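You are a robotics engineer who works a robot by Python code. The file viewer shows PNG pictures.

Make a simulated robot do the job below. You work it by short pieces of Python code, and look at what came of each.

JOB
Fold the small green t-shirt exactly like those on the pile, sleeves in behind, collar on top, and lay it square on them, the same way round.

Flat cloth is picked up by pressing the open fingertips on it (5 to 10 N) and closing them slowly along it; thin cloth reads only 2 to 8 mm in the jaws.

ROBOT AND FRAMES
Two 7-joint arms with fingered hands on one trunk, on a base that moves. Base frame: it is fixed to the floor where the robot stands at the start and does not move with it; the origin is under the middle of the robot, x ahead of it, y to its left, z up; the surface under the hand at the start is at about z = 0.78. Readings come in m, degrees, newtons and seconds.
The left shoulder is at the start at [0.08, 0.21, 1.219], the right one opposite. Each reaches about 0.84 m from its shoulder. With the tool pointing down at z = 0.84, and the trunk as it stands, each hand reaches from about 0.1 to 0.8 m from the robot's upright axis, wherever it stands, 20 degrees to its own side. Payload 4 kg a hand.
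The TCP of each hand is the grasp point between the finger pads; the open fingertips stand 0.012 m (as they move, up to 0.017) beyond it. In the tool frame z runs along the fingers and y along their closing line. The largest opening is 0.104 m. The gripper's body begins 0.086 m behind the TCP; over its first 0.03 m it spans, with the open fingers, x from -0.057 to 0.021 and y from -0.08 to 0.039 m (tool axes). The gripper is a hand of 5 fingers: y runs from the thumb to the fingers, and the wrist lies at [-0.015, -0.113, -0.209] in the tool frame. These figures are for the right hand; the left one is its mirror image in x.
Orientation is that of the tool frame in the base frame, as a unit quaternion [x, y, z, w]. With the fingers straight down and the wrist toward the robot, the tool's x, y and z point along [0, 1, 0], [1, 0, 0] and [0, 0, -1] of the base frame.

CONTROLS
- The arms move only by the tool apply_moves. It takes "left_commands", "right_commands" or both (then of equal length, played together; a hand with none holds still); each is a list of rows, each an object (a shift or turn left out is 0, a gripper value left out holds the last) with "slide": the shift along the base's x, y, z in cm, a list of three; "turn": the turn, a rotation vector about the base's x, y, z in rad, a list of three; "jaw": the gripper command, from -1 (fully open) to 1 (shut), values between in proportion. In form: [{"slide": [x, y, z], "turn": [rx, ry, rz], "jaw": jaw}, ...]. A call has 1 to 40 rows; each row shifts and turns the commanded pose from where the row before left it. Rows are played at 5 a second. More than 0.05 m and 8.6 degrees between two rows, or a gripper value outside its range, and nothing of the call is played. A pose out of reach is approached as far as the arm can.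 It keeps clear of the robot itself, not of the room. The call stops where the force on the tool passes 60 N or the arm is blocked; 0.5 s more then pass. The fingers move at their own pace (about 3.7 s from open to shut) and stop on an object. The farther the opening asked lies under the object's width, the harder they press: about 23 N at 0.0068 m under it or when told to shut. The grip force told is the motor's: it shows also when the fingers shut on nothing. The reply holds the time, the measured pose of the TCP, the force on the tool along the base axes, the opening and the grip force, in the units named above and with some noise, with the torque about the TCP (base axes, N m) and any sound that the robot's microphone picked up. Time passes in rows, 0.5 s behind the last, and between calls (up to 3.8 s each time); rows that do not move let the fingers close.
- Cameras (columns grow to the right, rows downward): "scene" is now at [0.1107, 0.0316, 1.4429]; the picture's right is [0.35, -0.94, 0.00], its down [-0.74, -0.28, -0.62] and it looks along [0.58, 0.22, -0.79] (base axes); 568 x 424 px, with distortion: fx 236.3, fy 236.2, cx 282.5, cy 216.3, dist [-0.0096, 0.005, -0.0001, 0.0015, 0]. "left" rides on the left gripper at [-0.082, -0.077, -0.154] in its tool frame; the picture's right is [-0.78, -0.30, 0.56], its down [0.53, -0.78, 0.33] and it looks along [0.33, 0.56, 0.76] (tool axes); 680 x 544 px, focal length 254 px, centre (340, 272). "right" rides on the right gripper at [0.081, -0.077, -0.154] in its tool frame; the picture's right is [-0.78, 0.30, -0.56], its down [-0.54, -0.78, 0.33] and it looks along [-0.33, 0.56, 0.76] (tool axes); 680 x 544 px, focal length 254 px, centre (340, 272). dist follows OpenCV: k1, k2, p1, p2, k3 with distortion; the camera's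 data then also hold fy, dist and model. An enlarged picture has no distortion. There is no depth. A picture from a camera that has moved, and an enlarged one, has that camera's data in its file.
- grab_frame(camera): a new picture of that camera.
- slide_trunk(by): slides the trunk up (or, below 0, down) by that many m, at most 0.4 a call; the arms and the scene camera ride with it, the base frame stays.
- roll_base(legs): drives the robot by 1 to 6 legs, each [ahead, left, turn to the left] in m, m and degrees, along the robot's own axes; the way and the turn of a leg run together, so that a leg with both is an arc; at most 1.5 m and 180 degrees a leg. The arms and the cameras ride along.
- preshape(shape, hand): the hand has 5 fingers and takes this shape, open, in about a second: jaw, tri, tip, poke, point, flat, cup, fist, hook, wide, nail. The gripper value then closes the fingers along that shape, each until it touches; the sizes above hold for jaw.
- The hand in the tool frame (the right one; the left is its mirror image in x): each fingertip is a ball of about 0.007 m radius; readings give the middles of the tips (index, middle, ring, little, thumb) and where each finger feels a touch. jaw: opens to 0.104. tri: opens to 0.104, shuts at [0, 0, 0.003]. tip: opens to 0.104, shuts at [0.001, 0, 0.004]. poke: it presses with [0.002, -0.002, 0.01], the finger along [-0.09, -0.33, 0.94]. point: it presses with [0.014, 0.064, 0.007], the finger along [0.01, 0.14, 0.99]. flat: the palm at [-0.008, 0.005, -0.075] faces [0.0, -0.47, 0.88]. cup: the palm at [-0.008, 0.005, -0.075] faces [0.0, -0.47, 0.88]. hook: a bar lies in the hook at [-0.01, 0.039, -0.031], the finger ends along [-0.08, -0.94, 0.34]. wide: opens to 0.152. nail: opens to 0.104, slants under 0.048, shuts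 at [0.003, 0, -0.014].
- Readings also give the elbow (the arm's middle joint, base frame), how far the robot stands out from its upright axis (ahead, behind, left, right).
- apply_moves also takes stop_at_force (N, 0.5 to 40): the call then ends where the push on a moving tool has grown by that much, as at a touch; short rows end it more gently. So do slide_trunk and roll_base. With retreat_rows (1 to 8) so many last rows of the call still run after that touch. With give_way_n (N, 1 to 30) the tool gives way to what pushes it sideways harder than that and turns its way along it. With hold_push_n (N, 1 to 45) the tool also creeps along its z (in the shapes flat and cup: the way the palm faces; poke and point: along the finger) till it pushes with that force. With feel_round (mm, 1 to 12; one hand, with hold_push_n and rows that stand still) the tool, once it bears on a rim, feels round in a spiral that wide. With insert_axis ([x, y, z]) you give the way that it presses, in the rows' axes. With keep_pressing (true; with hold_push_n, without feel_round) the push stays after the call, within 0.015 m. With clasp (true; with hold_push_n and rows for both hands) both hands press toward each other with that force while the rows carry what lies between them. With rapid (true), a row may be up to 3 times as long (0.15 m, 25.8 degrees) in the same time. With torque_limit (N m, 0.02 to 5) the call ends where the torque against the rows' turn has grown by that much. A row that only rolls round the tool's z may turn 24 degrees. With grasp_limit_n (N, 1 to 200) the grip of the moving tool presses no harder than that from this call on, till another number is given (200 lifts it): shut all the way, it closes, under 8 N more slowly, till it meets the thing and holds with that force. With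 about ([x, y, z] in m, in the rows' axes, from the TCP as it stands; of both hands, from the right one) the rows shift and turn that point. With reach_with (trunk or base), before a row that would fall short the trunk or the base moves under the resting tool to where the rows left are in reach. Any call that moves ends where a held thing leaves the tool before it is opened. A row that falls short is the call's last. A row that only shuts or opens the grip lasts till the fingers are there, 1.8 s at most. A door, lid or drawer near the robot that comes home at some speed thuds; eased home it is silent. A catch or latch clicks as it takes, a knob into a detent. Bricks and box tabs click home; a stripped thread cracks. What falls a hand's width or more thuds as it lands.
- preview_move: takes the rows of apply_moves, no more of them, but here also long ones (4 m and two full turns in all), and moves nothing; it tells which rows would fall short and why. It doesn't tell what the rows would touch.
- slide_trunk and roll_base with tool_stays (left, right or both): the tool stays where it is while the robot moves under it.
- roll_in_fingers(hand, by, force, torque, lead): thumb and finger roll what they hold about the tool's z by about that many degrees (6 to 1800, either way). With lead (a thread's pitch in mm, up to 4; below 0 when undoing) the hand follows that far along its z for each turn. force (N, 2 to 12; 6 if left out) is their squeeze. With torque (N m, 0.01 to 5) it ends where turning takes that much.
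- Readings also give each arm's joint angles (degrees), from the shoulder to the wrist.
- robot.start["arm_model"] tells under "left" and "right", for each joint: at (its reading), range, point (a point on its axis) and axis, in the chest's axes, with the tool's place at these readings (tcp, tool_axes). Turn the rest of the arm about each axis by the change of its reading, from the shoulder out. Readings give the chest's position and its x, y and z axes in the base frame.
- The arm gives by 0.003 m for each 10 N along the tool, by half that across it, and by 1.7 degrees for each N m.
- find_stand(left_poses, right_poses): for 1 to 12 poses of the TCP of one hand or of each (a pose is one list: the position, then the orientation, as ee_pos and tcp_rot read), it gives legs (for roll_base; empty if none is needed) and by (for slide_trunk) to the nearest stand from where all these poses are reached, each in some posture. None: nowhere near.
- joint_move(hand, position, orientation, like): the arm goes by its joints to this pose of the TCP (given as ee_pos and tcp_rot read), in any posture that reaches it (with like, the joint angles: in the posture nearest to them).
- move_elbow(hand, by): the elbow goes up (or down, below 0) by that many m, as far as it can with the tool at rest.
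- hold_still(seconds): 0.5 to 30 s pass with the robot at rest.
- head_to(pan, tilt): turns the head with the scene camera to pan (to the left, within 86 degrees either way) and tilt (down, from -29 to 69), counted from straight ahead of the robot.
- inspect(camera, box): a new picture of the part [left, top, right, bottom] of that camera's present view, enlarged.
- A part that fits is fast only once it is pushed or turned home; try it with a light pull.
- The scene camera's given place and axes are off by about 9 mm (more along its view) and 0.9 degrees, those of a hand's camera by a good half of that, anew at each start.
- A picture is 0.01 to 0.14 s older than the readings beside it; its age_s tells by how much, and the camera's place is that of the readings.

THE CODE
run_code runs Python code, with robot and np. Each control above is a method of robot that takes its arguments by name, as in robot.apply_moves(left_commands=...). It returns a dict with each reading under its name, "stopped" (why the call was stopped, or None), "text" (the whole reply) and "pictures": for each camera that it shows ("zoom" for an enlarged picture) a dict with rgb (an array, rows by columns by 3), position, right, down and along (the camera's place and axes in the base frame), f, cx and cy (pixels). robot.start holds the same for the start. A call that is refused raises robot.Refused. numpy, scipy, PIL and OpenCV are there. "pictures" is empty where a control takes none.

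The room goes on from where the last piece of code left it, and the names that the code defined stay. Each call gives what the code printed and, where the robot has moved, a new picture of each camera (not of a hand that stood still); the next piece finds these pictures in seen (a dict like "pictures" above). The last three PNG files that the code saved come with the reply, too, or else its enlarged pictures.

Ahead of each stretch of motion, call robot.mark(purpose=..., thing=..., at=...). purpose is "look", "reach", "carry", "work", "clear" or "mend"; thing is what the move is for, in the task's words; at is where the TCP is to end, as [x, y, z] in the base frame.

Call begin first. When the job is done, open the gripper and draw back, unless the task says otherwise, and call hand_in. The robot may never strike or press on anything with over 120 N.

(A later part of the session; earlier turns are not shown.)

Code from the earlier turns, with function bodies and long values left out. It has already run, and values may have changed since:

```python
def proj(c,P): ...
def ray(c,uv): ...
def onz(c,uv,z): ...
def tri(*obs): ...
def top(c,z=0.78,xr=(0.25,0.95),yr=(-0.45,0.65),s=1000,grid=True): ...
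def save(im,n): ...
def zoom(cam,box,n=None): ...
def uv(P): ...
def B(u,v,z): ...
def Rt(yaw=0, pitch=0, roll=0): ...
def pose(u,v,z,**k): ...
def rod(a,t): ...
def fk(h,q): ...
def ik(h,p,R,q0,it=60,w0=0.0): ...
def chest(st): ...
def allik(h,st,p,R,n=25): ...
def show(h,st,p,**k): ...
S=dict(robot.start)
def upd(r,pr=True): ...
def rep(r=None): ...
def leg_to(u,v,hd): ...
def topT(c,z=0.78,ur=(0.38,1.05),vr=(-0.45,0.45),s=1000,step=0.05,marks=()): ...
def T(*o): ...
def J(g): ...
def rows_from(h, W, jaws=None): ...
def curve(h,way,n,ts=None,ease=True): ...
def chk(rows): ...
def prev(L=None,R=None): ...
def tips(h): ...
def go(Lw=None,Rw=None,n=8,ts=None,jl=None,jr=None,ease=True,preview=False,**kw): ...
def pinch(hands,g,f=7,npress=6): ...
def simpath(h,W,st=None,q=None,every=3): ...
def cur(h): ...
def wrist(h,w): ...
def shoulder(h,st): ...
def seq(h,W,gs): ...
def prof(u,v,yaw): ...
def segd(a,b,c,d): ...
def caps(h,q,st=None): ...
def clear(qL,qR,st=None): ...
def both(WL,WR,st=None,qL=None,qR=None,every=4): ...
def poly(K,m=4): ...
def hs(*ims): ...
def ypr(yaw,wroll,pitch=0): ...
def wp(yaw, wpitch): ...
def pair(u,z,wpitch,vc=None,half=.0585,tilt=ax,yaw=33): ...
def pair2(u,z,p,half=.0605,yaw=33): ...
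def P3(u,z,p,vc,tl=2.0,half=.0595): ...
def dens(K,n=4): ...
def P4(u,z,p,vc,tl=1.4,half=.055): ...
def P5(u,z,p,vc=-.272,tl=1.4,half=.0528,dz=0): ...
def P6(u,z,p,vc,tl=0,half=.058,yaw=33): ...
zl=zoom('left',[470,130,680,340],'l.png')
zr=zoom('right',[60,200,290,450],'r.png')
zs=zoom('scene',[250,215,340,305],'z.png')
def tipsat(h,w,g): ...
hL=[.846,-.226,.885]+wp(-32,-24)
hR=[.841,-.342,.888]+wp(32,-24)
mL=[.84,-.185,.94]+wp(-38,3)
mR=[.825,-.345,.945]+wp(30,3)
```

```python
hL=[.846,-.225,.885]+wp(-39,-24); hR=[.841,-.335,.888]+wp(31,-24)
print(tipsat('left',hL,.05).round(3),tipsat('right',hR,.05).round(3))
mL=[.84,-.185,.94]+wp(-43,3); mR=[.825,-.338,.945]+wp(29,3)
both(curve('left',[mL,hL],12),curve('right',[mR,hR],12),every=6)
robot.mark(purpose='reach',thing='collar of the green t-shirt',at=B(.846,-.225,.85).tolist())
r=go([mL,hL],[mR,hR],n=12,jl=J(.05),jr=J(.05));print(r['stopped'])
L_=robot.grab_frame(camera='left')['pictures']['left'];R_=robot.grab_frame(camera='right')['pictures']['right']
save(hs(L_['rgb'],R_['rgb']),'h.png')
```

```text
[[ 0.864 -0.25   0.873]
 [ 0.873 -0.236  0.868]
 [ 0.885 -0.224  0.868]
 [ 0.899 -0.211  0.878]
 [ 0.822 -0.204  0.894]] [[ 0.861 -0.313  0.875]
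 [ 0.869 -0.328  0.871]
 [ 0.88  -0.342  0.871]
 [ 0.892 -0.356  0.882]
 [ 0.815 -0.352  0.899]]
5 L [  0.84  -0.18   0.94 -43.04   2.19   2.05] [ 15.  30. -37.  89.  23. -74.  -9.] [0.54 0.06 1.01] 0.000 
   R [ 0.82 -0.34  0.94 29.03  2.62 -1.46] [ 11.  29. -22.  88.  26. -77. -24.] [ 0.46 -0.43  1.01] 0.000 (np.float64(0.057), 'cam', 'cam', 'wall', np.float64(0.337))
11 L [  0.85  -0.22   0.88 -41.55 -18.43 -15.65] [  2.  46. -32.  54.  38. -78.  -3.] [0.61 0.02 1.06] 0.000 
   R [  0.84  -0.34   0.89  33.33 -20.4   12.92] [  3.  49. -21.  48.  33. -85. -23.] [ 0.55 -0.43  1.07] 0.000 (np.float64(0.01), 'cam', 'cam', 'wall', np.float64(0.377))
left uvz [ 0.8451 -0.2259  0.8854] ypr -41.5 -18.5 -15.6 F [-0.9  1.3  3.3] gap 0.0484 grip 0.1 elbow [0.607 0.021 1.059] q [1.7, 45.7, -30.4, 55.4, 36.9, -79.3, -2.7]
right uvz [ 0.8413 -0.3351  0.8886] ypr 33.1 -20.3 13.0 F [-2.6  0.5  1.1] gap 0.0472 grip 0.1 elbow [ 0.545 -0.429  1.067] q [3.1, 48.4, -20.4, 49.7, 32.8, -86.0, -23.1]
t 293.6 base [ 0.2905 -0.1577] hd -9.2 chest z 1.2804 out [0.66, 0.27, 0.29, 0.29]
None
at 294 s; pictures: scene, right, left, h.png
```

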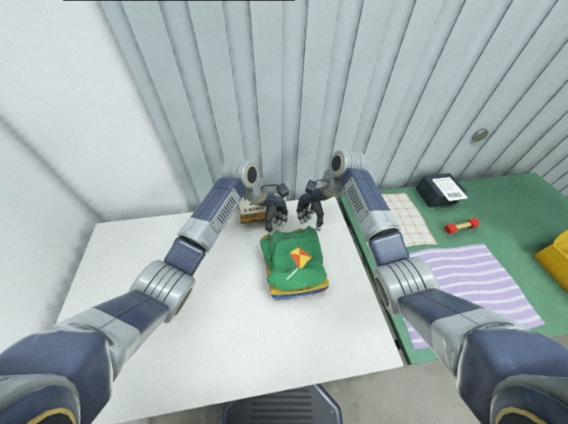

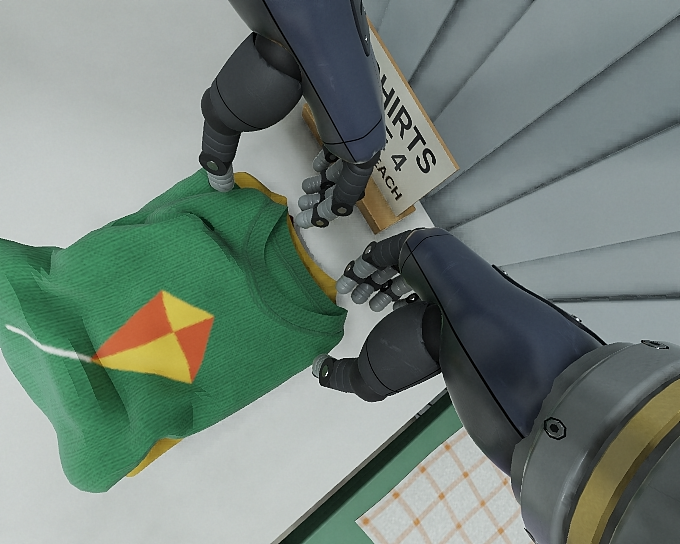

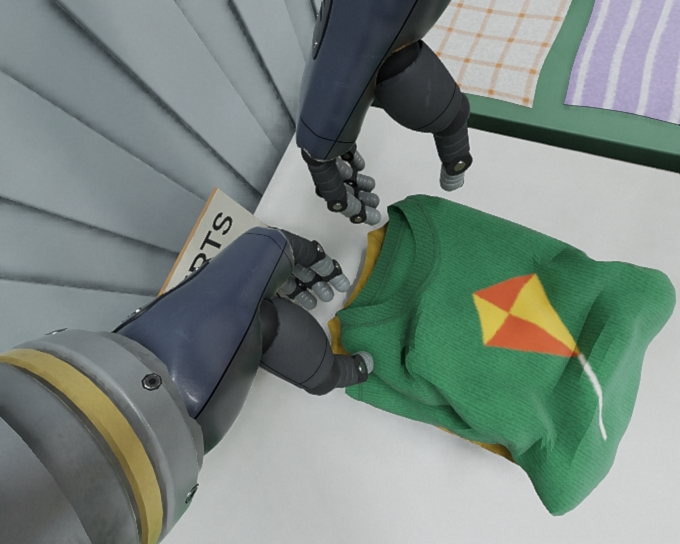

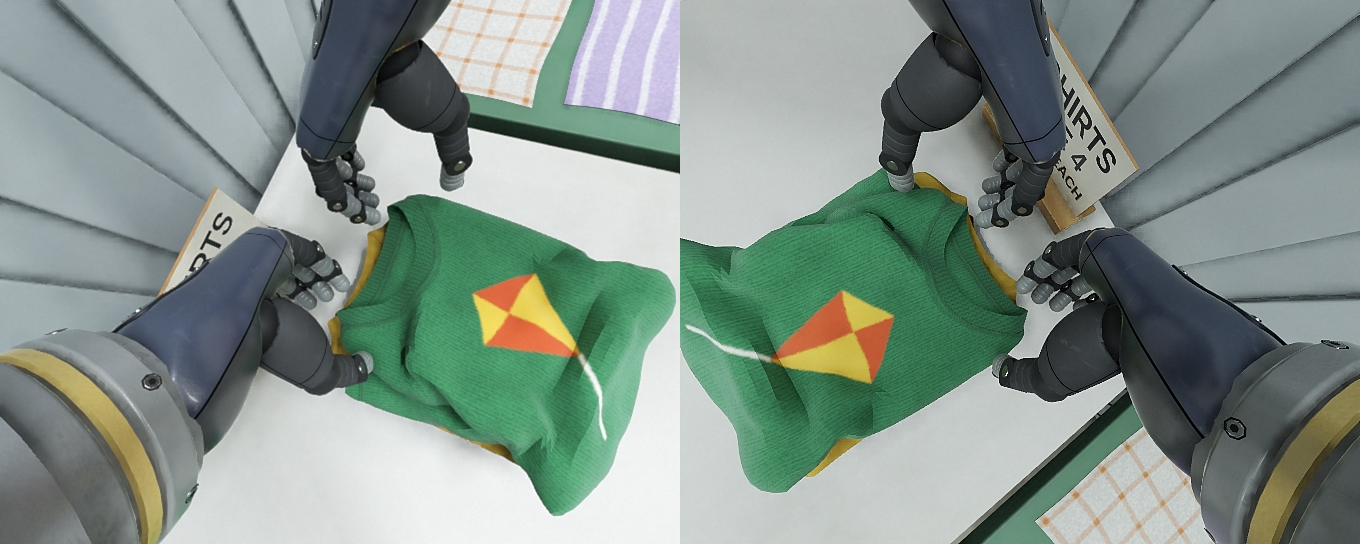

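```python
zl2=zoom('left',[300,175,480,395],'l.png');zr2=zoom('right',[195,150,375,380],'r.png')
print(tips('left').round(3),tips('right').round(3))
```

```text
[[ 0.863 -0.25   0.873]
 [ 0.873 -0.237  0.869]
 [ 0.885 -0.224  0.869]
 [ 0.898 -0.214  0.876]
 [ 0.821 -0.205  0.893]] [[ 0.862 -0.314  0.875]
 [ 0.87  -0.328  0.872]
 [ 0.881 -0.342  0.871]
 [ 0.894 -0.354  0.878]
 [ 0.815 -0.351  0.897]]
at 294 s; pictures: l.png, r.png
```

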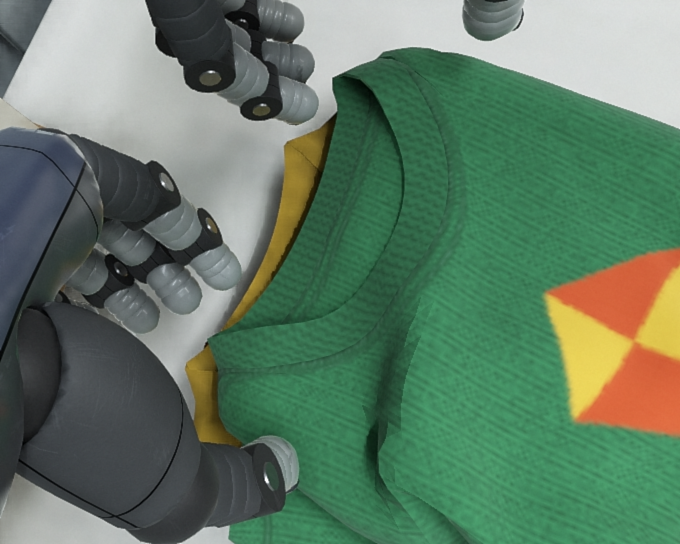

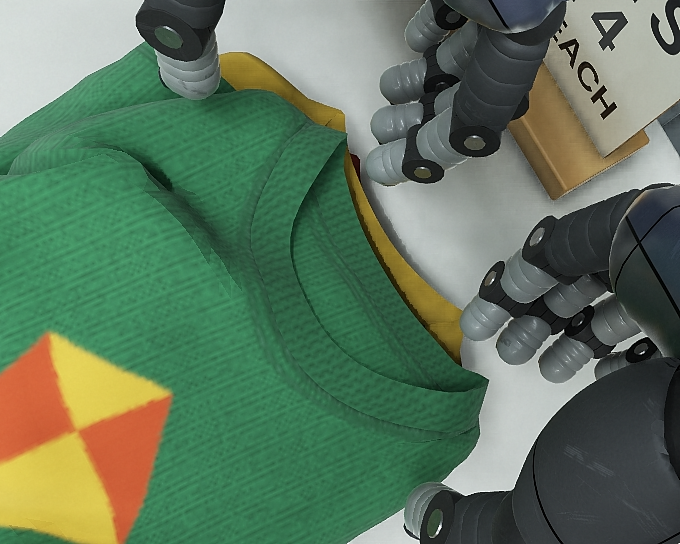

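```python
print('g tipL',T((zl2,(208,341)),(zr2,(346,133))),T((zl2,(208,341)),(zr2,(346,133)),(zl,(204,333)),(zr,(382,163))))
print('g tipR',T((zl2,(333,78)),(zr2,(488,380))),T((zl2,(333,78)),(zr2,(488,380)),(zl,(263,97)),(zr,(514,351))))
print('g seamL',T((zl2,(218,372)),(zr2,(310,123))))
print('g seamR',T((zl2,(384,54)),(zr2,(479,428)),(zr,(514,383))))
print('g shL',T((zl2,(222,420)),(zr2,(266,90)),(zl,(222,368)),(zr,(320,112))))
print('y tipL',T((zl2,(186,365)),(zr2,(343,111))),T((zl2,(186,365)),(zr2,(343,111)),(zl,(204,384))))
print('y tipR',T((zl2,(285,145)),(zr2,(466,311))),T((zl2,(285,145)),(zr2,(466,311)),(zl,(253,191)),(zr,(463,313))))
print('y shL',T((zl2,(200,440)),(zr2,(245,53)),(zl,(230,460))))
print('kite top',T((zl2,(544,293)),(zr2,(172,396))))
print('Lindex',T((zl2,(222,268)),(zr2,(385,166))),'Rindex',T((zl2,(297,103)),(zr2,(482,321))))
```

```text
g tipL (array([ 0.8606, -0.2265,  0.8406]), array([0.0021, 0.0021])) (array([ 0.8615, -0.2276,  0.8452]), array([0.0041, 0.0005, 0.0035, 0.0044]))
g tipR (array([ 0.8595, -0.3406,  0.8348]), array([0.0018, 0.0018])) (array([ 0.8566, -0.3366,  0.8535]), array([0.0048, 0.0013, 0.0022, 0.004 ]))
g seamL (array([ 0.8505, -0.2183,  0.8444]), array([0.001, 0.001]))
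g seamR (array([ 0.8418, -0.348 ,  0.8585]), array([0.004 , 0.0026, 0.0015]))
g shL (array([ 0.8419, -0.2035,  0.8546]), array([0.003 , 0.0006, 0.0026, 0.0009]))
y tipL (array([ 0.8673, -0.2137,  0.829 ]), array([0.002, 0.002])) (array([ 0.8691, -0.2123,  0.8269]), array([0.0034, 0.0011, 0.0029]))
y tipR (array([ 0.8699, -0.3124,  0.8209]), array([0.0023, 0.0023])) (array([ 0.8703, -0.3117,  0.8272]), array([0.0043, 0.0007, 0.0038, 0.0035]))
y shL (array([ 0.8484, -0.1812,  0.83  ]), array([0.0096, 0.0056, 0.0054]))
kite top (array([ 0.7637, -0.2852,  0.8608]), array([0.0001, 0.0001]))
Lindex (array([ 0.8603, -0.2521,  0.8667]), array([0.0018, 0.0018])) Rindex (array([ 0.8629, -0.3175,  0.859 ]), array([0.0023, 0.0023]))
at 294 s; pictures: none, as the robot has not moved
```

```python
gL=[.845,-.225,.857]+wp(-39,-24); gR=[.840,-.335,.859]+wp(31,-24)
r=go([gL],[gR],n=5);print(r['stopped'])
zl2=zoom('left',[290,175,470,395]);zr2=zoom('right',[200,150,380,380])
save(hs(zl2['rgb'],zr2['rgb']),'h.png')
print(tips('left').round(3),tips('right').round(3))
```

```text
left uvz [ 0.8467 -0.2248  0.8592] ypr -41.4 -18.0 -15.4 F [-0.4  1.4  8.9] gap 0.0491 grip 0.1 elbow [0.603 0.02  1.055] q [1.2, 44.5, -30.2, 51.7, 36.8, -74.8, -5.0]
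right uvz [ 0.8403 -0.3347  0.8599] ypr 33.8 -20.0 13.0 F [-1.5  1.7  3.1] gap 0.0484 grip 0.0 elbow [ 0.542 -0.426  1.064] q [2.5, 47.4, -20.3, 45.6, 32.9, -81.5, -25.7]
t 295.3 base [ 0.2905 -0.1577] hd -9.2 chest z 1.2805 out [0.66, 0.27, 0.29, 0.29]
None
[[ 0.865 -0.249  0.847]
 [ 0.873 -0.235  0.845]
 [ 0.886 -0.223  0.843]
 [ 0.9   -0.213  0.85 ]
 [ 0.822 -0.204  0.867]] [[ 0.86  -0.313  0.847]
 [ 0.868 -0.329  0.843]
 [ 0.88  -0.341  0.842]
 [ 0.893 -0.353  0.85 ]
 [ 0.813 -0.352  0.868]]
at 296 s; pictures: scene, right, left, h.png
```

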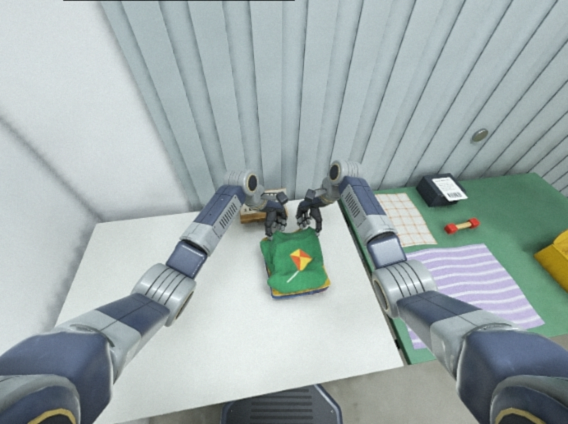

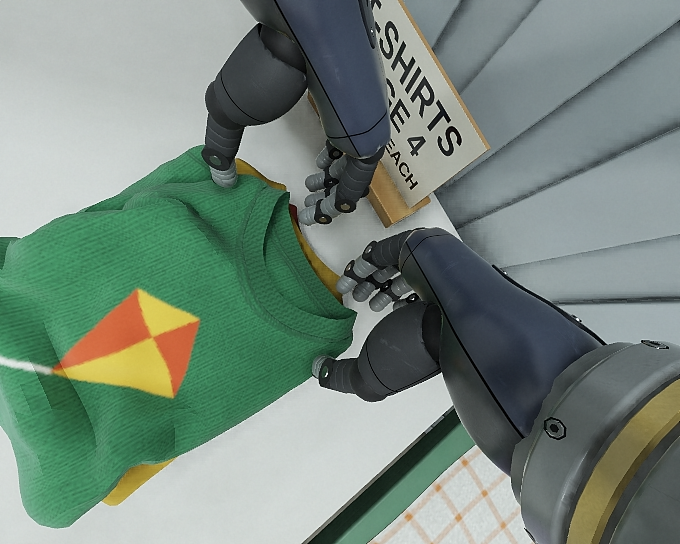

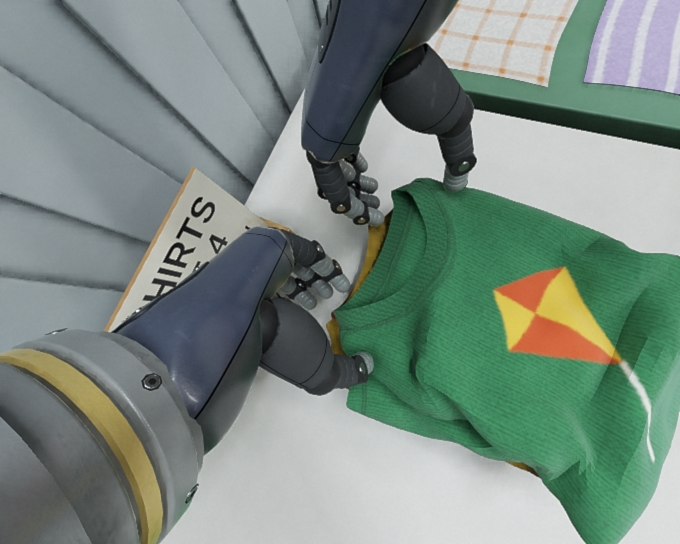

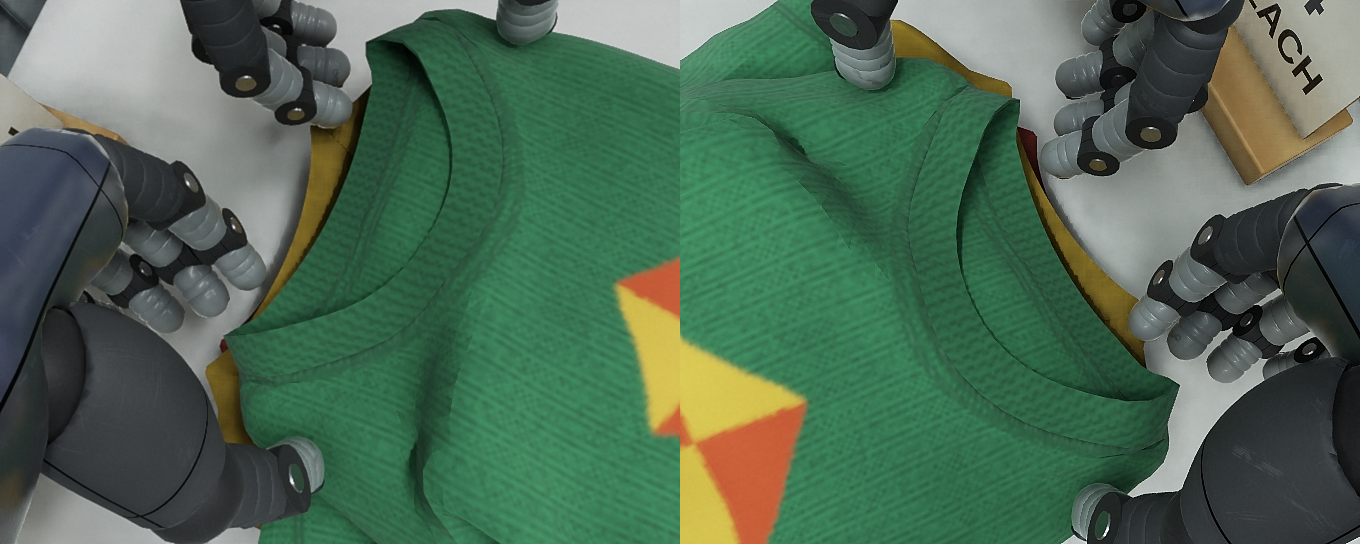

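```python
gs=list(np.arange(0.046,0.003,-0.005))+[0,0,0]
cL=cur('left');cR=cur('right')
eL=cL+np.array([-.004,0,.003,0,0,0]);eR=cR+np.array([-.002,0,.002,0,0,0])
r=go([eL],[eR],n=len(gs),jl=[J(x) for x in gs],jr=[J(x) for x in gs],ease=False);print(r['stopped'])
zl2=zoom('left',[290,175,470,395]);zr2=zoom('right',[200,150,380,380])
save(hs(zl2['rgb'],zr2['rgb']),'h.png')
print(tips('left').round(3),tips('right').round(3))
```

```text
left uvz [ 0.8419 -0.225   0.8595] ypr -41.4 -18.4 -15.5 F [0.7 1.2 5.5] gap 0.0152 grip 4.8 elbow [0.6   0.021 1.052] q [1.4, 43.8, -30.4, 53.2, 36.4, -75.7, -4.3]
right uvz [ 0.8375 -0.3348  0.8603] ypr 33.7 -20.4 13.1 F [-0.4  1.4  0. ] gap 0.0148 grip 9.7 elbow [ 0.54  -0.427  1.061] q [2.7, 46.8, -20.5, 46.9, 32.6, -82.2, -25.2]
t 299.8 base [ 0.2905 -0.1577] hd -9.2 chest z 1.2804 out [0.65, 0.27, 0.29, 0.29]
None
[[ 0.845 -0.237  0.854]
 [ 0.858 -0.227  0.85 ]
 [ 0.866 -0.211  0.848]
 [ 0.881 -0.201  0.855]
 [ 0.836 -0.222  0.861]] [[ 0.842 -0.325  0.856]
 [ 0.853 -0.337  0.851]
 [ 0.858 -0.352  0.851]
 [ 0.872 -0.364  0.859]
 [ 0.833 -0.337  0.863]]
at 300 s; pictures: scene, right, left, h.png
```

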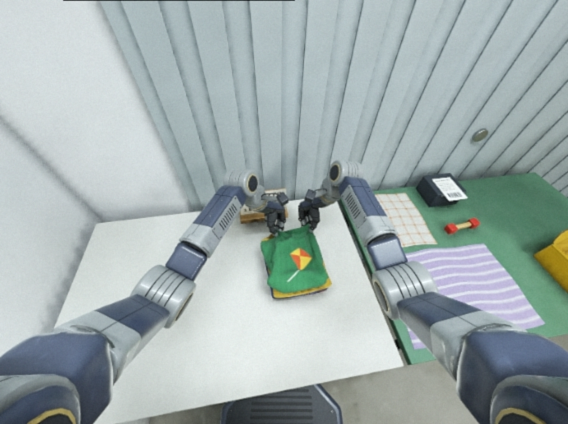

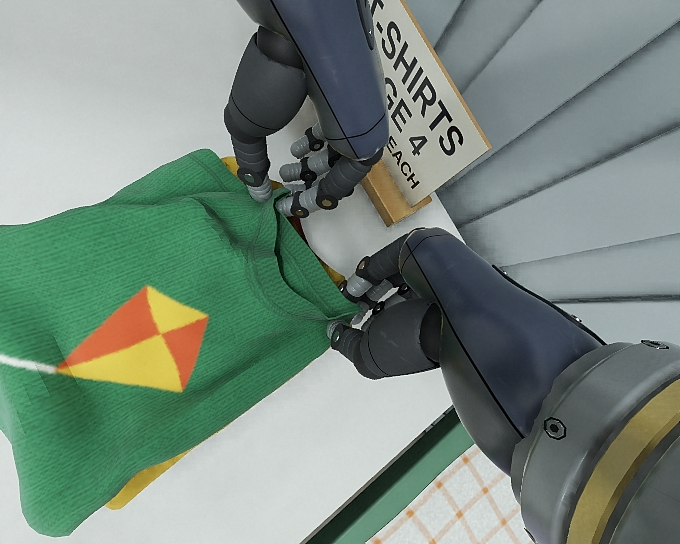

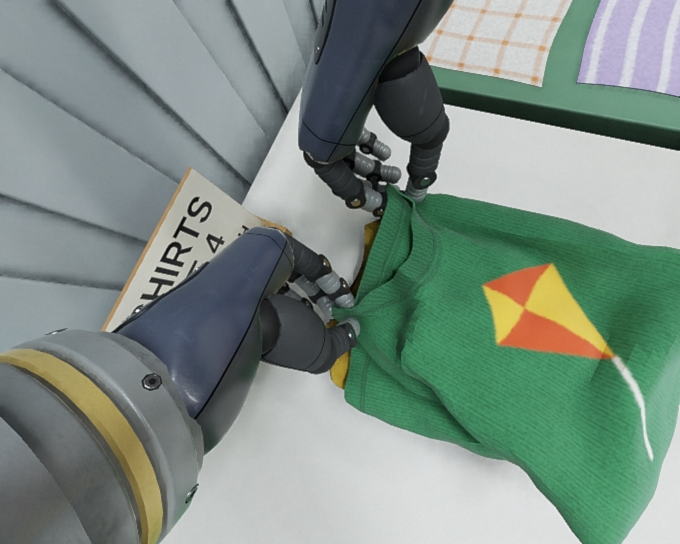

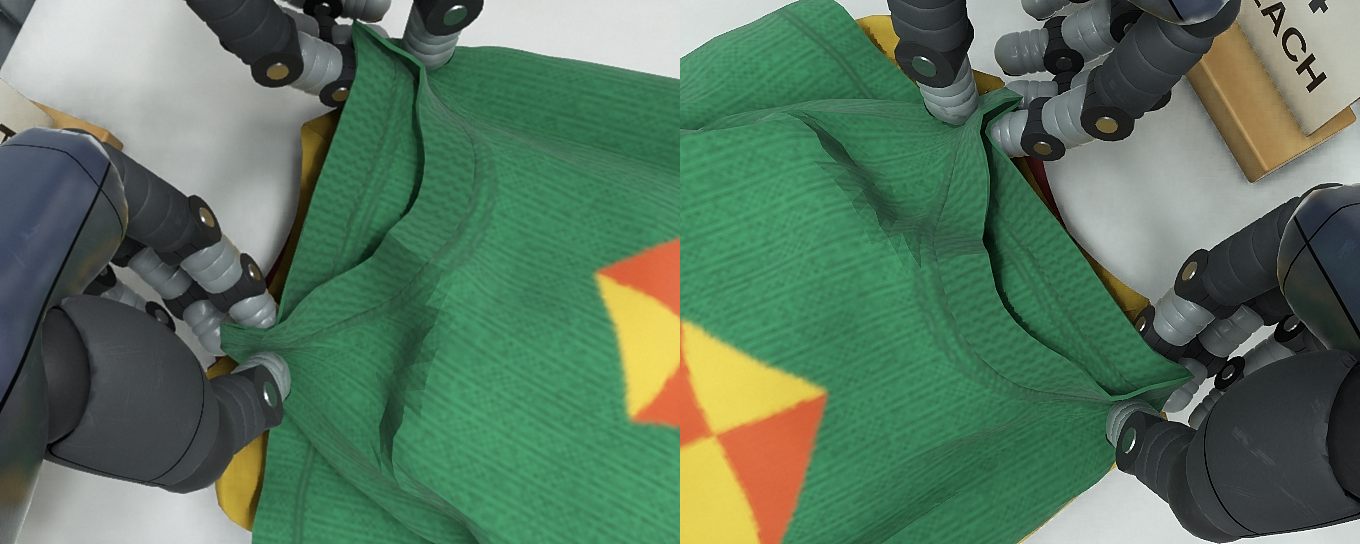

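```python
robot.mark(purpose='work',thing='pull the top half of the green t-shirt square on the pile',at=B(.861,-.201,.862).tolist())
rows=[{'jaw':1}]*3
r=upd(robot.apply_moves(left_commands=rows,right_commands=rows))
cL=cur('left');cR=cur('right')
wL=[cL+np.array([.003,.005,.018,0,0,0]),cL+np.array([.018,.024,.016,0,0,0])]
wR=[cR+np.array([.004,.004,.018,0,0,0]),cR+np.array([.022,.020,.016,0,0,0])]
r=go(wL,wR,n=8);print(r['stopped'])
L_=robot.grab_frame(camera='left')['pictures']['left'];R_=robot.grab_frame(camera='right')['pictures']['right']
zs=zoom('scene',[250,215,340,305],'z.png')
save(topT(zs,0.85,(0.6,0.94),(-0.42,-0.12),2000,0.02),'t.png')
```

```text
left uvz [ 0.8419 -0.2249  0.8594] ypr -41.4 -18.4 -15.5 F [0.5 1.  5.7] gap 0.0144 grip 5.4 elbow [0.6   0.021 1.052] q [1.4, 43.9, -30.4, 53.1, 36.4, -75.7, -4.3]
right uvz [ 0.8378 -0.3347  0.8605] ypr 33.7 -20.4 13.1 F [-0.3  1.5  0.5] gap 0.007 grip 12.2 elbow [ 0.54  -0.427  1.062] q [2.7, 46.8, -20.5, 46.8, 32.7, -82.2, -25.2]
t 301.5 base [ 0.2905 -0.1577] hd -9.2 chest z 1.2804 out [0.65, 0.27, 0.29, 0.29]
left uvz [ 0.8603 -0.2007  0.8756] ypr -41.4 -18.4 -15.5 F [-0.7 -0.6  3.1] gap 0.009 grip 9.6 elbow [0.61  0.028 1.06 ] q [3.8, 46.2, -29.1, 52.2, 37.5, -78.3, -7.5]
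right uvz [ 0.8597 -0.3144  0.8767] ypr 33.7 -20.4 13.1 F [-1.7 -1.9 -0.8] gap 0.0047 grip 12.4 elbow [ 0.562 -0.416  1.082] q [-1.0, 52.2, -19.9, 40.5, 33.3, -81.0, -23.7]
t 303.7 base [ 0.2905 -0.1577] hd -9.2 chest z 1.2804 out [0.67, 0.27, 0.3, 0.28]
None
at 304 s; pictures: scene, right, left, z.png, t.png
```

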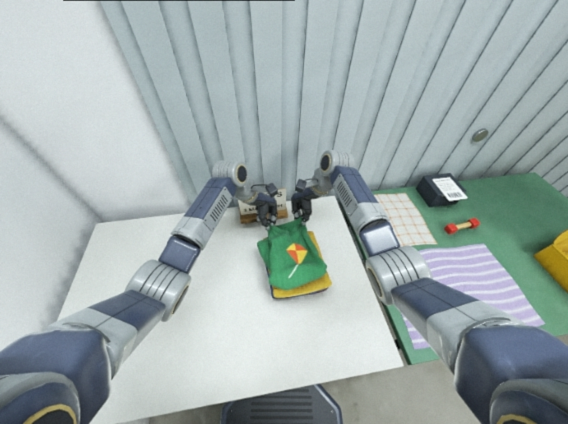

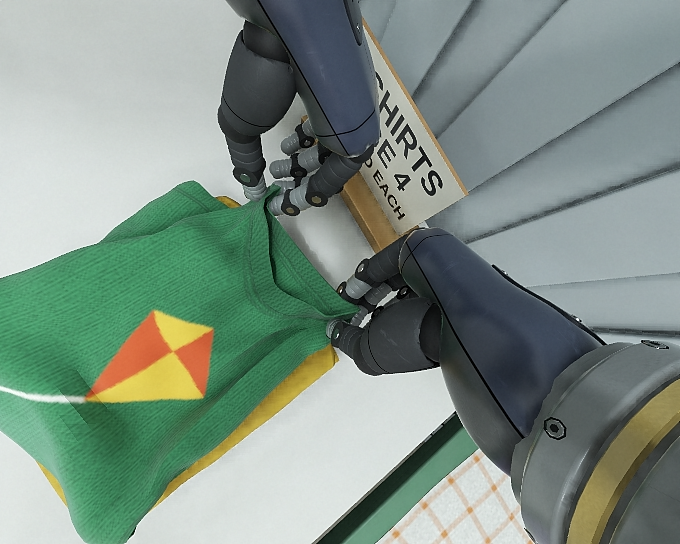

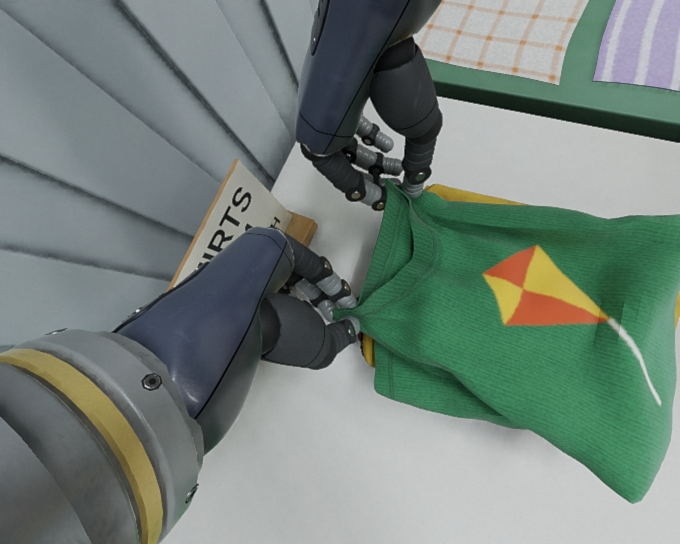

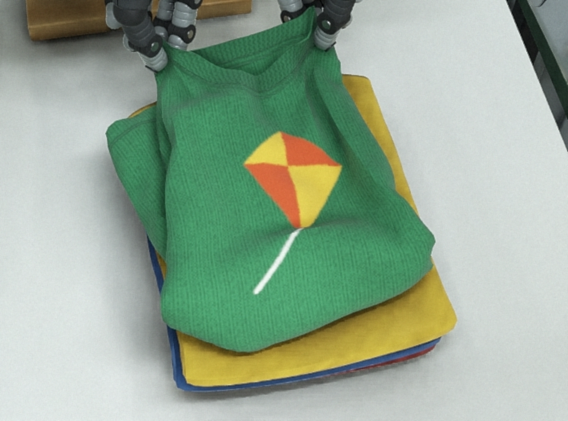

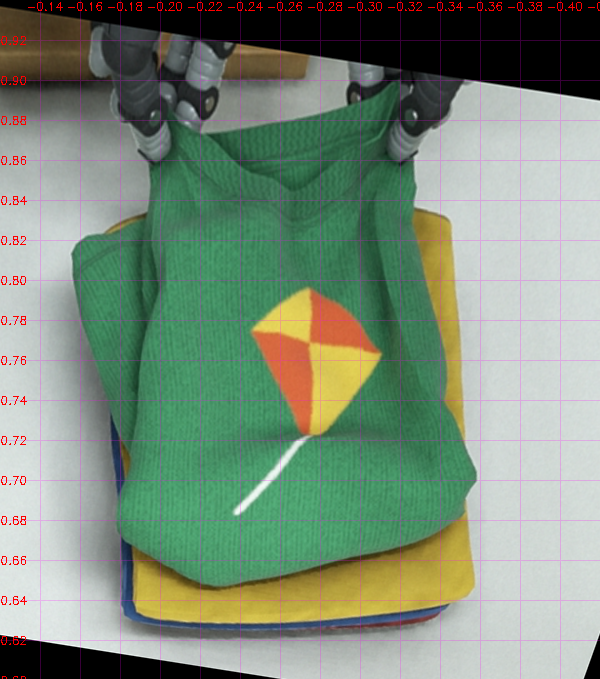

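```python
zs_b=zs
for n,p in dict(ynearL=(188,384),ynearR=(456,324),yfarR=(367,78)).items(): print(n,uv(onz(zs,p,0.828)).round(3))
for n,p in dict(bnearL=(180,388),bnearR=(440,340)).items(): print(n,uv(onz(zs,p,0.808)).round(3))
for n,p in dict(hemL=(108,130),foldL=(163,312),foldLm=(240,351),foldRm=(400,293),foldR=(434,248)).items(): print(n,uv(onz(zs,p,0.85)).round(3),uv(onz(zs,p,0.865)).round(3))
L_=seen['left'];R_=seen['right']
print('kite top',T((L_,(482,275)),(R_,(213,330)),(zs,(281,131))))
print('kite bot',T((L_,(606,319)),(R_,(86,399)),(zs,(301,229))))
print('string',T((L_,(660,404)),(zs,(255,293))))
print('hemL',T((L_,(375,392)),(R_,(190,181)),(zs,(108,130))))
print('foldL',T((L_,(637,502)),(zs,(165,320))))
print('yfarR',T((L_,(430,186)),(R_,(334,366)),(zs,(367,78))))
print('yfarL',T((L_,(367,363)),(R_,(222,196))))
zl=zoom('left',[330,160,680,520],'l.png');zr=zoom('right',[0,160,380,544],'r.png')
save(topT(zs,0.83,(0.6,0.94),(-0.42,-0.12),2000,0.02),'t.png')
```

```text
ynearL [ 0.641 -0.189  0.828]
ynearR [ 0.652 -0.362  0.828]
yfarR [ 0.844 -0.35   0.828]
bnearL [ 0.646 -0.184  0.808]
bnearR [ 0.651 -0.354  0.808]
hemL [ 0.815 -0.158  0.85 ] [ 0.806 -0.158  0.865]
foldL [ 0.68  -0.179  0.85 ] [ 0.674 -0.179  0.865]
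foldLm [ 0.648 -0.222  0.85 ] [ 0.643 -0.221  0.865]
foldRm [ 0.669 -0.327  0.85 ] [ 0.663 -0.324  0.865]
foldR [ 0.695 -0.356  0.85 ] [ 0.689 -0.352  0.865]
kite top (array([ 0.7822, -0.2722,  0.8718]), array([0.002 , 0.0021, 0.001 ]))
kite bot (array([ 0.7095, -0.2713,  0.8747]), array([0.0016, 0.002 , 0.0006]))
string (array([ 0.6741, -0.2358,  0.8719]), array([0.0002, 0.0002]))
hemL (array([ 0.8167, -0.1589,  0.8466]), array([0.0014, 0.0005, 0.0015]))
foldL (array([ 0.6674, -0.1808,  0.8673]), array([0.0009, 0.0009]))
yfarR (array([ 0.843 , -0.3506,  0.8269]), array([0.0033, 0.0039, 0.0016]))
yfarL (array([ 0.832 , -0.1745,  0.8335]), array([0.0012, 0.0012]))
at 304 s; pictures: l.png, r.png, t.png
```

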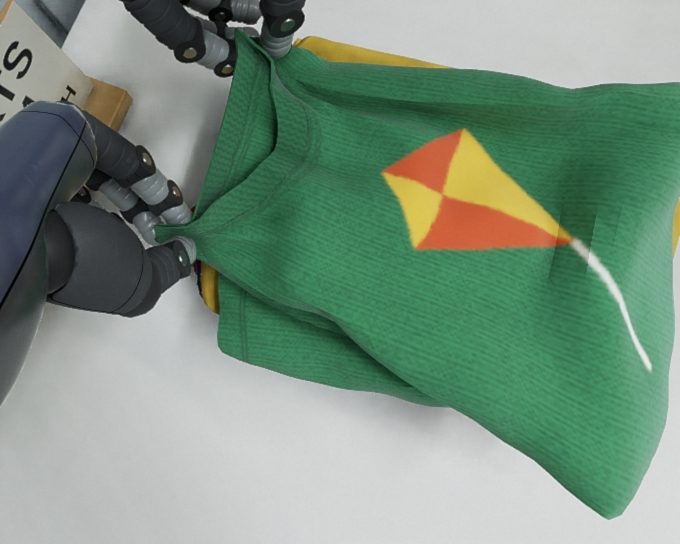

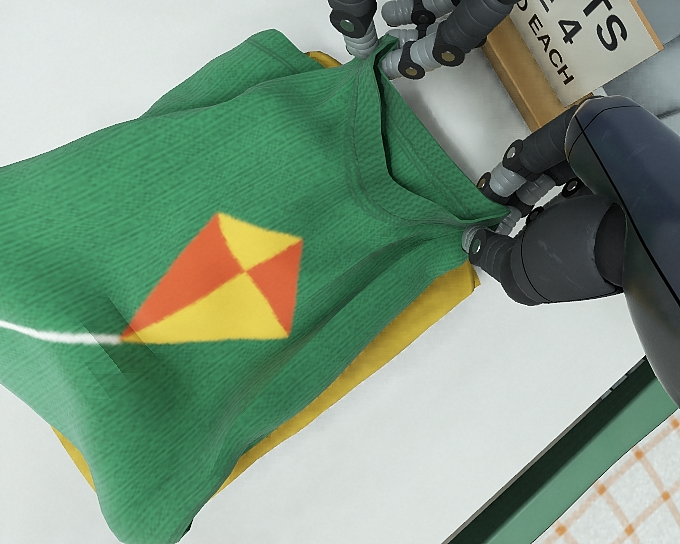

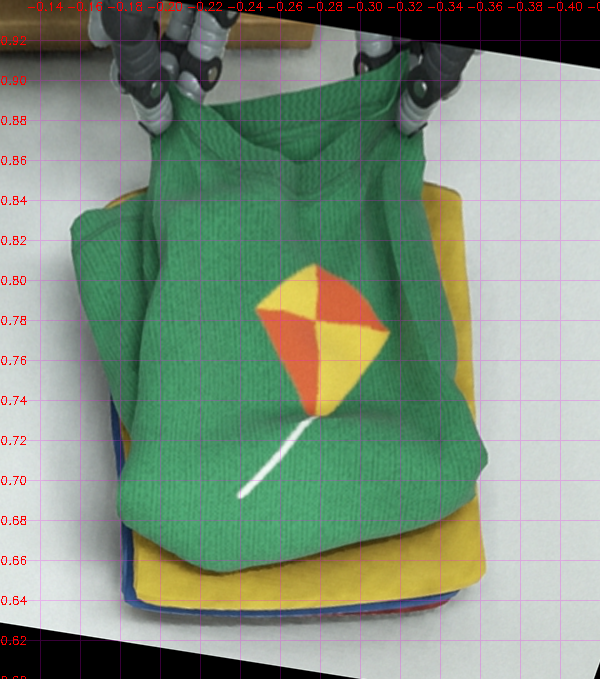

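```python
cL=cur('left');cR=cur('right')
aL=cL+np.array([-.006,-.002,-.012,0,0,0]);aR=cR+np.array([-.006,-.003,-.013,0,0,0])
r=go([aL],[aR],n=3)
robot.mark(purpose='clear',thing='collar of the green t-shirt',at=B(.85,-.19,.92).tolist())
r=go([aL+np.array([.005,0,.004,0,0,0])],[aR+np.array([.005,0,.004,0,0,0])],n=4,jl=[J(.02),J(.032),J(.044),J(.044)],jr=[J(.02),J(.032),J(.044),J(.044)])
wL=[aL+np.array([.013,0,.022,0,0,0]),np.r_[.85,-.185,.925,wp(-40,-8)]]
wR=[aR+np.array([.013,0,.022,0,0,0]),np.r_[.85,-.345,.925,wp(31,-8)]]
r=go(wL,wR,n=7);print(r['stopped'])
L_=robot.grab_frame(camera='left')['pictures']['left'];R_=robot.grab_frame(camera='right')['pictures']['right']
zs=zoom('scene',[250,215,340,305],'z.png')
save(topT(zs,0.845,(0.6,0.94),(-0.42,-0.12),2000,0.02),'t.png')
```

```text
left uvz [ 0.8543 -0.203   0.8631] ypr -41.5 -18.6 -15.5 F [-0.3 -0.3  3.4] gap 0.0066 grip 11.5 elbow [0.604 0.028 1.055] q [3.6, 44.7, -29.4, 52.3, 37.0, -76.9, -7.4]
right uvz [ 0.8536 -0.3176  0.864 ] ypr 33.7 -20.4 13.1 F [0.6 2.6 0.7] gap 0.0047 grip 12.2 elbow [ 0.555 -0.417  1.075] q [-0.4, 50.4, -20.0, 41.3, 33.0, -80.0, -24.4]
t 305.2 base [ 0.2905 -0.1577] hd -9.2 chest z 1.2804 out [0.67, 0.27, 0.3, 0.28]
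left uvz [ 0.8591 -0.2025  0.8677] ypr -41.5 -18.6 -15.5 F [-0.6 -1.5  2.9] gap 0.0425 grip 0.0 elbow [0.608 0.027 1.059] q [3.4, 45.7, -29.1, 51.3, 37.3, -77.2, -7.7]
right uvz [ 0.8588 -0.3173  0.8674] ypr 33.7 -20.4 13.1 F [-2.4  0.6 -1. ] gap 0.0421 grip 0.0 elbow [ 0.56  -0.416  1.08 ] q [-0.9, 51.7, -19.8, 39.5, 33.2, -79.8, -24.7]
t 306.6 base [ 0.2905 -0.1577] hd -9.2 chest z 1.2804 out [0.67, 0.27, 0.3, 0.28]
left uvz [ 0.8499 -0.1847  0.9254] ypr -40.6 -5.6 -5.3 F [-0.1  1.8  2.1] gap 0.0425 grip 0.2 elbow [0.568 0.056 1.029] q [12.0, 36.1, -33.9, 78.9, 29.0, -78.3, -5.7]
right uvz [ 0.8503 -0.346   0.9249] ypr 31.2 -6.7 3.8 F [ 0.6  0.8 -0.8] gap 0.0421 grip 0.0 elbow [ 0.506 -0.435  1.038] q [7.6, 39.6, -19.9, 70.0, 29.9, -81.7, -25.4]
t 308.7 base [ 0.2905 -0.1577] hd -9.2 chest z 1.2808 out [0.65, 0.27, 0.32, 0.3]
None
at 309 s; pictures: scene, right, left, z.png, t.png
```

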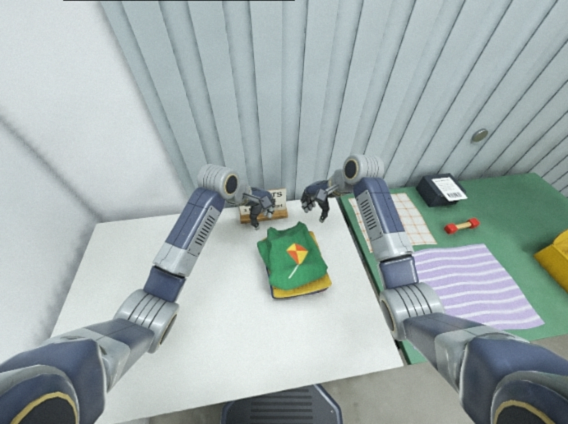

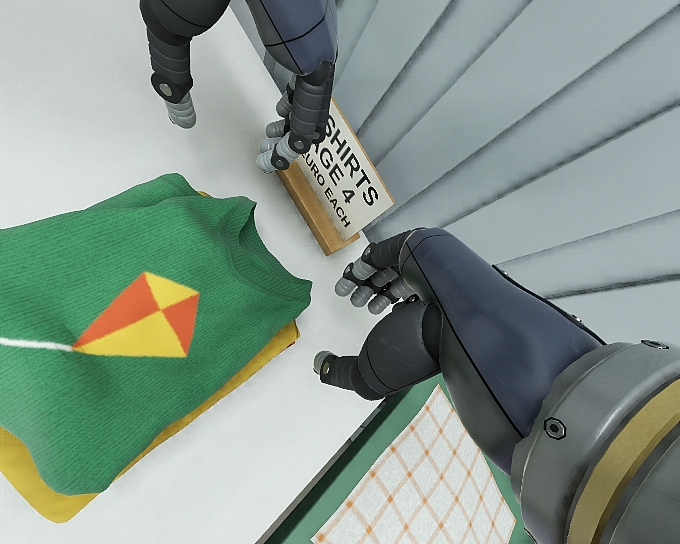

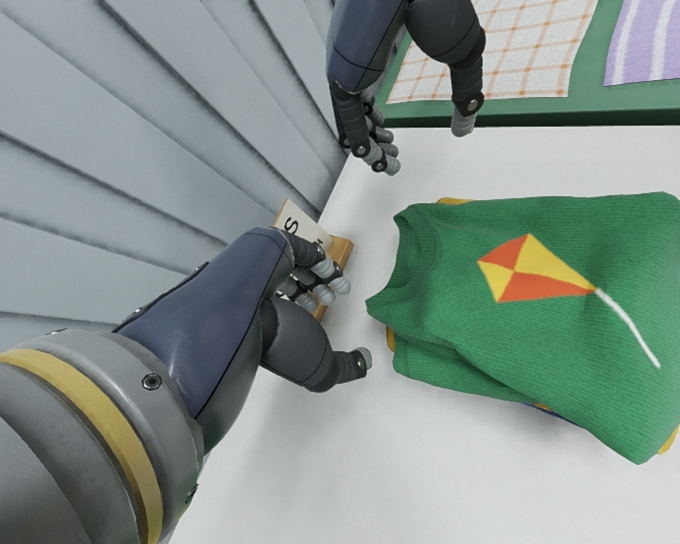

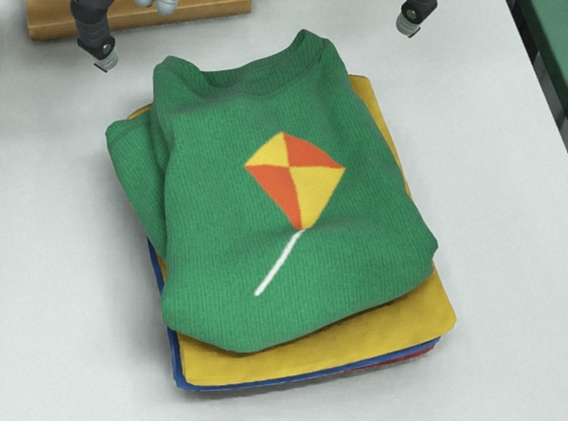

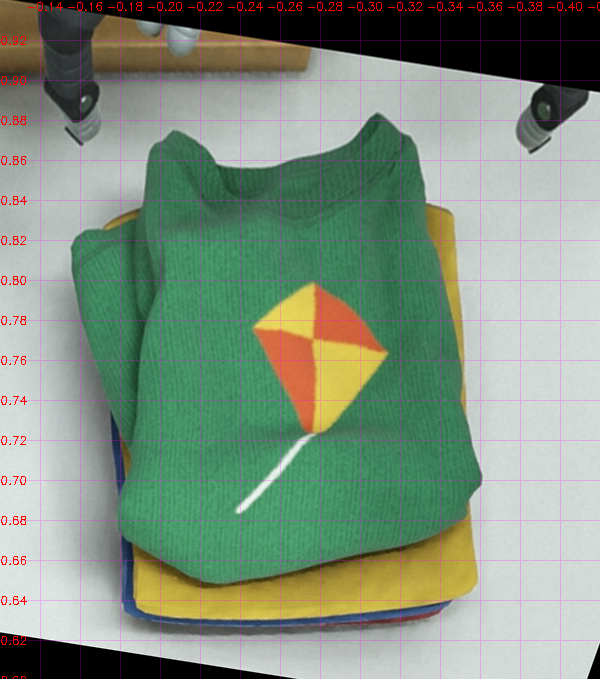

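```python
def palm_pose(h,pu,pv,pz,yaw,pitch=28,roll=0):
    s=-1 if h=='left' else 1
    P=B(pu,pv,pz)-Rt(yaw,pitch,roll).apply([-s*.008,.005,-.075])
    return list(uv(P))+[yaw,pitch,roll]
uL=palm_pose('left',.785,-.185,1.0,-72);uR=palm_pose('right',.69,-.35,1.0,78)
dL=palm_pose('left',.785,-.21,.86,-75);dR=palm_pose('right',.69,-.325,.86,82)
print(np.round([uL,uR,dL,dR],3))
WL=np.vstack([curve('left',[uL],12),dens([uL,dL])]);WR=np.vstack([curve('right',[uR],12),dens([uR,dR])])
both(WL,WR,every=4)
print(go([uL,dL],[uR,dR],n=20,preview=True))
```

```text
[[  0.787  -0.217   0.931 -72.     28.      0.   ]
 [  0.689  -0.318   0.931  78.     28.      0.   ]
 [  0.785  -0.242   0.791 -75.     28.      0.   ]
 [  0.686  -0.293   0.791  82.     28.      0.   ]]
3 L [  0.83  -0.19   0.93 -49.35   3.77  -3.84] [ 16.  29. -35.  86.  34. -72. -19.] [0.53 0.06 1.01] 0.000 
   R [ 0.81 -0.34  0.93 44.28  2.98  2.7 ] [ 13.  29. -19.  82.  39. -82. -42.] [ 0.46 -0.44  1.01] 0.000 (np.float64(0.075), 'fing', 'fing', 'wall', np.float64(0.335))
7 L [  0.8   -0.21   0.93 -63.23  18.62  -1.49] [ 23.  19. -34.  90.  49. -65. -45.] [0.48 0.07 0.99] 0.000 
   R [ 0.73 -0.33  0.93 64.94 18.31  1.05] [ 22.  18. -16.  89.  59. -91. -70.] [ 0.4  -0.42  0.99] 0.000 (np.float64(0.065), 'fing', 'fing', 'wall', np.float64(0.331))
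11 L [  0.79  -0.22   0.93 -72.    28.     0.  ] [ 26.  15. -33.  88.  64. -65. -63.] [0.46 0.06 0.99] 0.000 
   R [ 0.69 -0.32  0.93 78.   28.    0.  ] [  25.   15.  -14.   86.   70. -102.  -83.] [ 0.39 -0.42  0.99] 0.000 (np.float64(0.068), 'fing', 'fing', 'wall', np.float64(0.333))
15 L [  0.79  -0.24   0.79 -75.    28.     0.  ] [ 19.  17. -34.  59.  81. -52. -92.] [0.47 0.06 0.99] 0.000 
   R [ 0.69 -0.29  0.79 82.   28.    0.  ] [  22.   15.  -17.   59.   68.  -90. -107.] [ 0.39 -0.42  0.99] 0.000 (np.float64(0.034), 'fing', 'fing', 'wall', np.float64(0.339))
L (np.float64(1.96), np.float64(6.2))
R (np.float64(2.25), np.float64(7.8))
every row is in reach
None
at 309 s; pictures: scene
```

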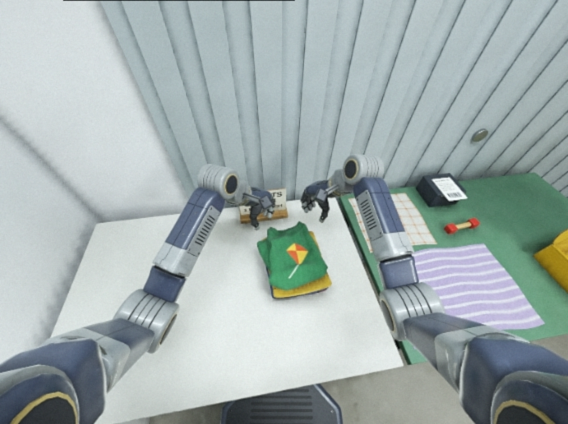

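```python
uL=palm_pose('left',.805,-.18,.995,-76);uR=palm_pose('right',.685,-.355,.995,78)
robot.mark(purpose='reach',thing='top of the green t-shirt, to pat it flat',at=B(*dL[:3]).tolist())
r=go([uL],[uR],n=12);print(r['stopped'])
r=upd(robot.preshape(shape='flat',hand='left'));r=upd(robot.preshape(shape='flat',hand='right'))
print(tips('left').round(3),tips('right').round(3))
print(S['left_fingertips'],S['right_fingertips'])
L_=robot.grab_frame(camera='left')['pictures']['left'];R_=robot.grab_frame(camera='right')['pictures']['right']
zs=zoom('scene',[210,175,390,335],'z.png');save(hs(L_['rgb'],R_['rgb']),'h.png')
```

```text
left uvz [ 0.8053 -0.2114  0.9263] ypr -75.7 27.8 -0.2 F [1.3 1.4 2.1] gap 0.0425 grip 0.0 elbow [0.488 0.069 0.994] q [23.9, 20.5, -30.9, 81.3, 68.4, -67.3, -67.6]
right uvz [ 0.6823 -0.3225  0.9267] ypr 77.8 28.0 0.1 F [-0.7  0.7 -1.3] gap 0.0421 grip 0.1 elbow [ 0.382 -0.413  0.985] q [25.6, 14.2, -12.8, 86.5, 69.7, -103.0, -84.5]
t 311.5 base [ 0.2905 -0.1577] hd -9.2 chest z 1.2808 out [0.57, 0.27, 0.31, 0.35]
None
left uvz [ 0.8051 -0.2116  0.9264] ypr -75.6 27.8 -0.2 F [1.5 1.3 2.3] gap 0.0959 grip 0.0 elbow [0.489 0.069 0.994] q [23.9, 20.5, -31.0, 81.3, 68.4, -67.4, -67.4]
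right uvz [ 0.6826 -0.3225  0.9271] ypr 77.9 27.9 0.2 F [-0.7  0.4 -0.8] gap 0.0421 grip 0.0 elbow [ 0.383 -0.414  0.985] q [25.6, 14.4, -12.9, 86.5, 69.7, -103.0, -84.3]
t 312.4 base [ 0.2905 -0.1577] hd -9.2 chest z 1.2808 out [0.59, 0.27, 0.31, 0.35]
left uvz [ 0.8051 -0.2115  0.9263] ypr -75.6 27.8 -0.2 F [1.4 1.6 2.1] gap 0.0959 grip 0.0 elbow [0.489 0.069 0.994] q [23.9, 20.5, -31.0, 81.3, 68.4, -67.3, -67.4]
right uvz [ 0.6826 -0.3225  0.9273] ypr 77.9 27.9 0.2 F [-0.7  0.5 -0.6] gap 0.0959 grip 0.0 elbow [ 0.383 -0.414  0.985] q [25.6, 14.4, -12.8, 86.5, 69.7, -103.0, -84.3]
t 313.3 base [ 0.2905 -0.1577] hd -9.2 chest z 1.2808 out [0.59, 0.27, 0.31, 0.35]
[[ 0.813 -0.285  0.992]
 [ 0.837 -0.291  0.993]
 [ 0.856 -0.276  0.992]
 [ 0.871 -0.245  0.992]
 [ 0.772 -0.249  0.994]] [[ 0.686 -0.249  0.991]
 [ 0.71  -0.245  0.985]
 [ 0.731 -0.257  0.99 ]
 [ 0.745 -0.287  0.988]
 [ 0.644 -0.286  0.993]]
[[-0.0107, 0.0959, -0.024], [0.0115, 0.1062, -0.0193], [0.0328, 0.0967, -0.0236], [0.0549, 0.074, -0.036], [-0.0416, 0.0568, -0.0469]] [[0.0122, 0.0943, -0.0226], [-0.0109, 0.0995, -0.0131], [-0.0332, 0.0951, -0.0209], [-0.0532, 0.0709, -0.0314], [0.0454, 0.0548, -0.0453]]
at 313 s; pictures: scene, right, left, z.png, h.png
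```

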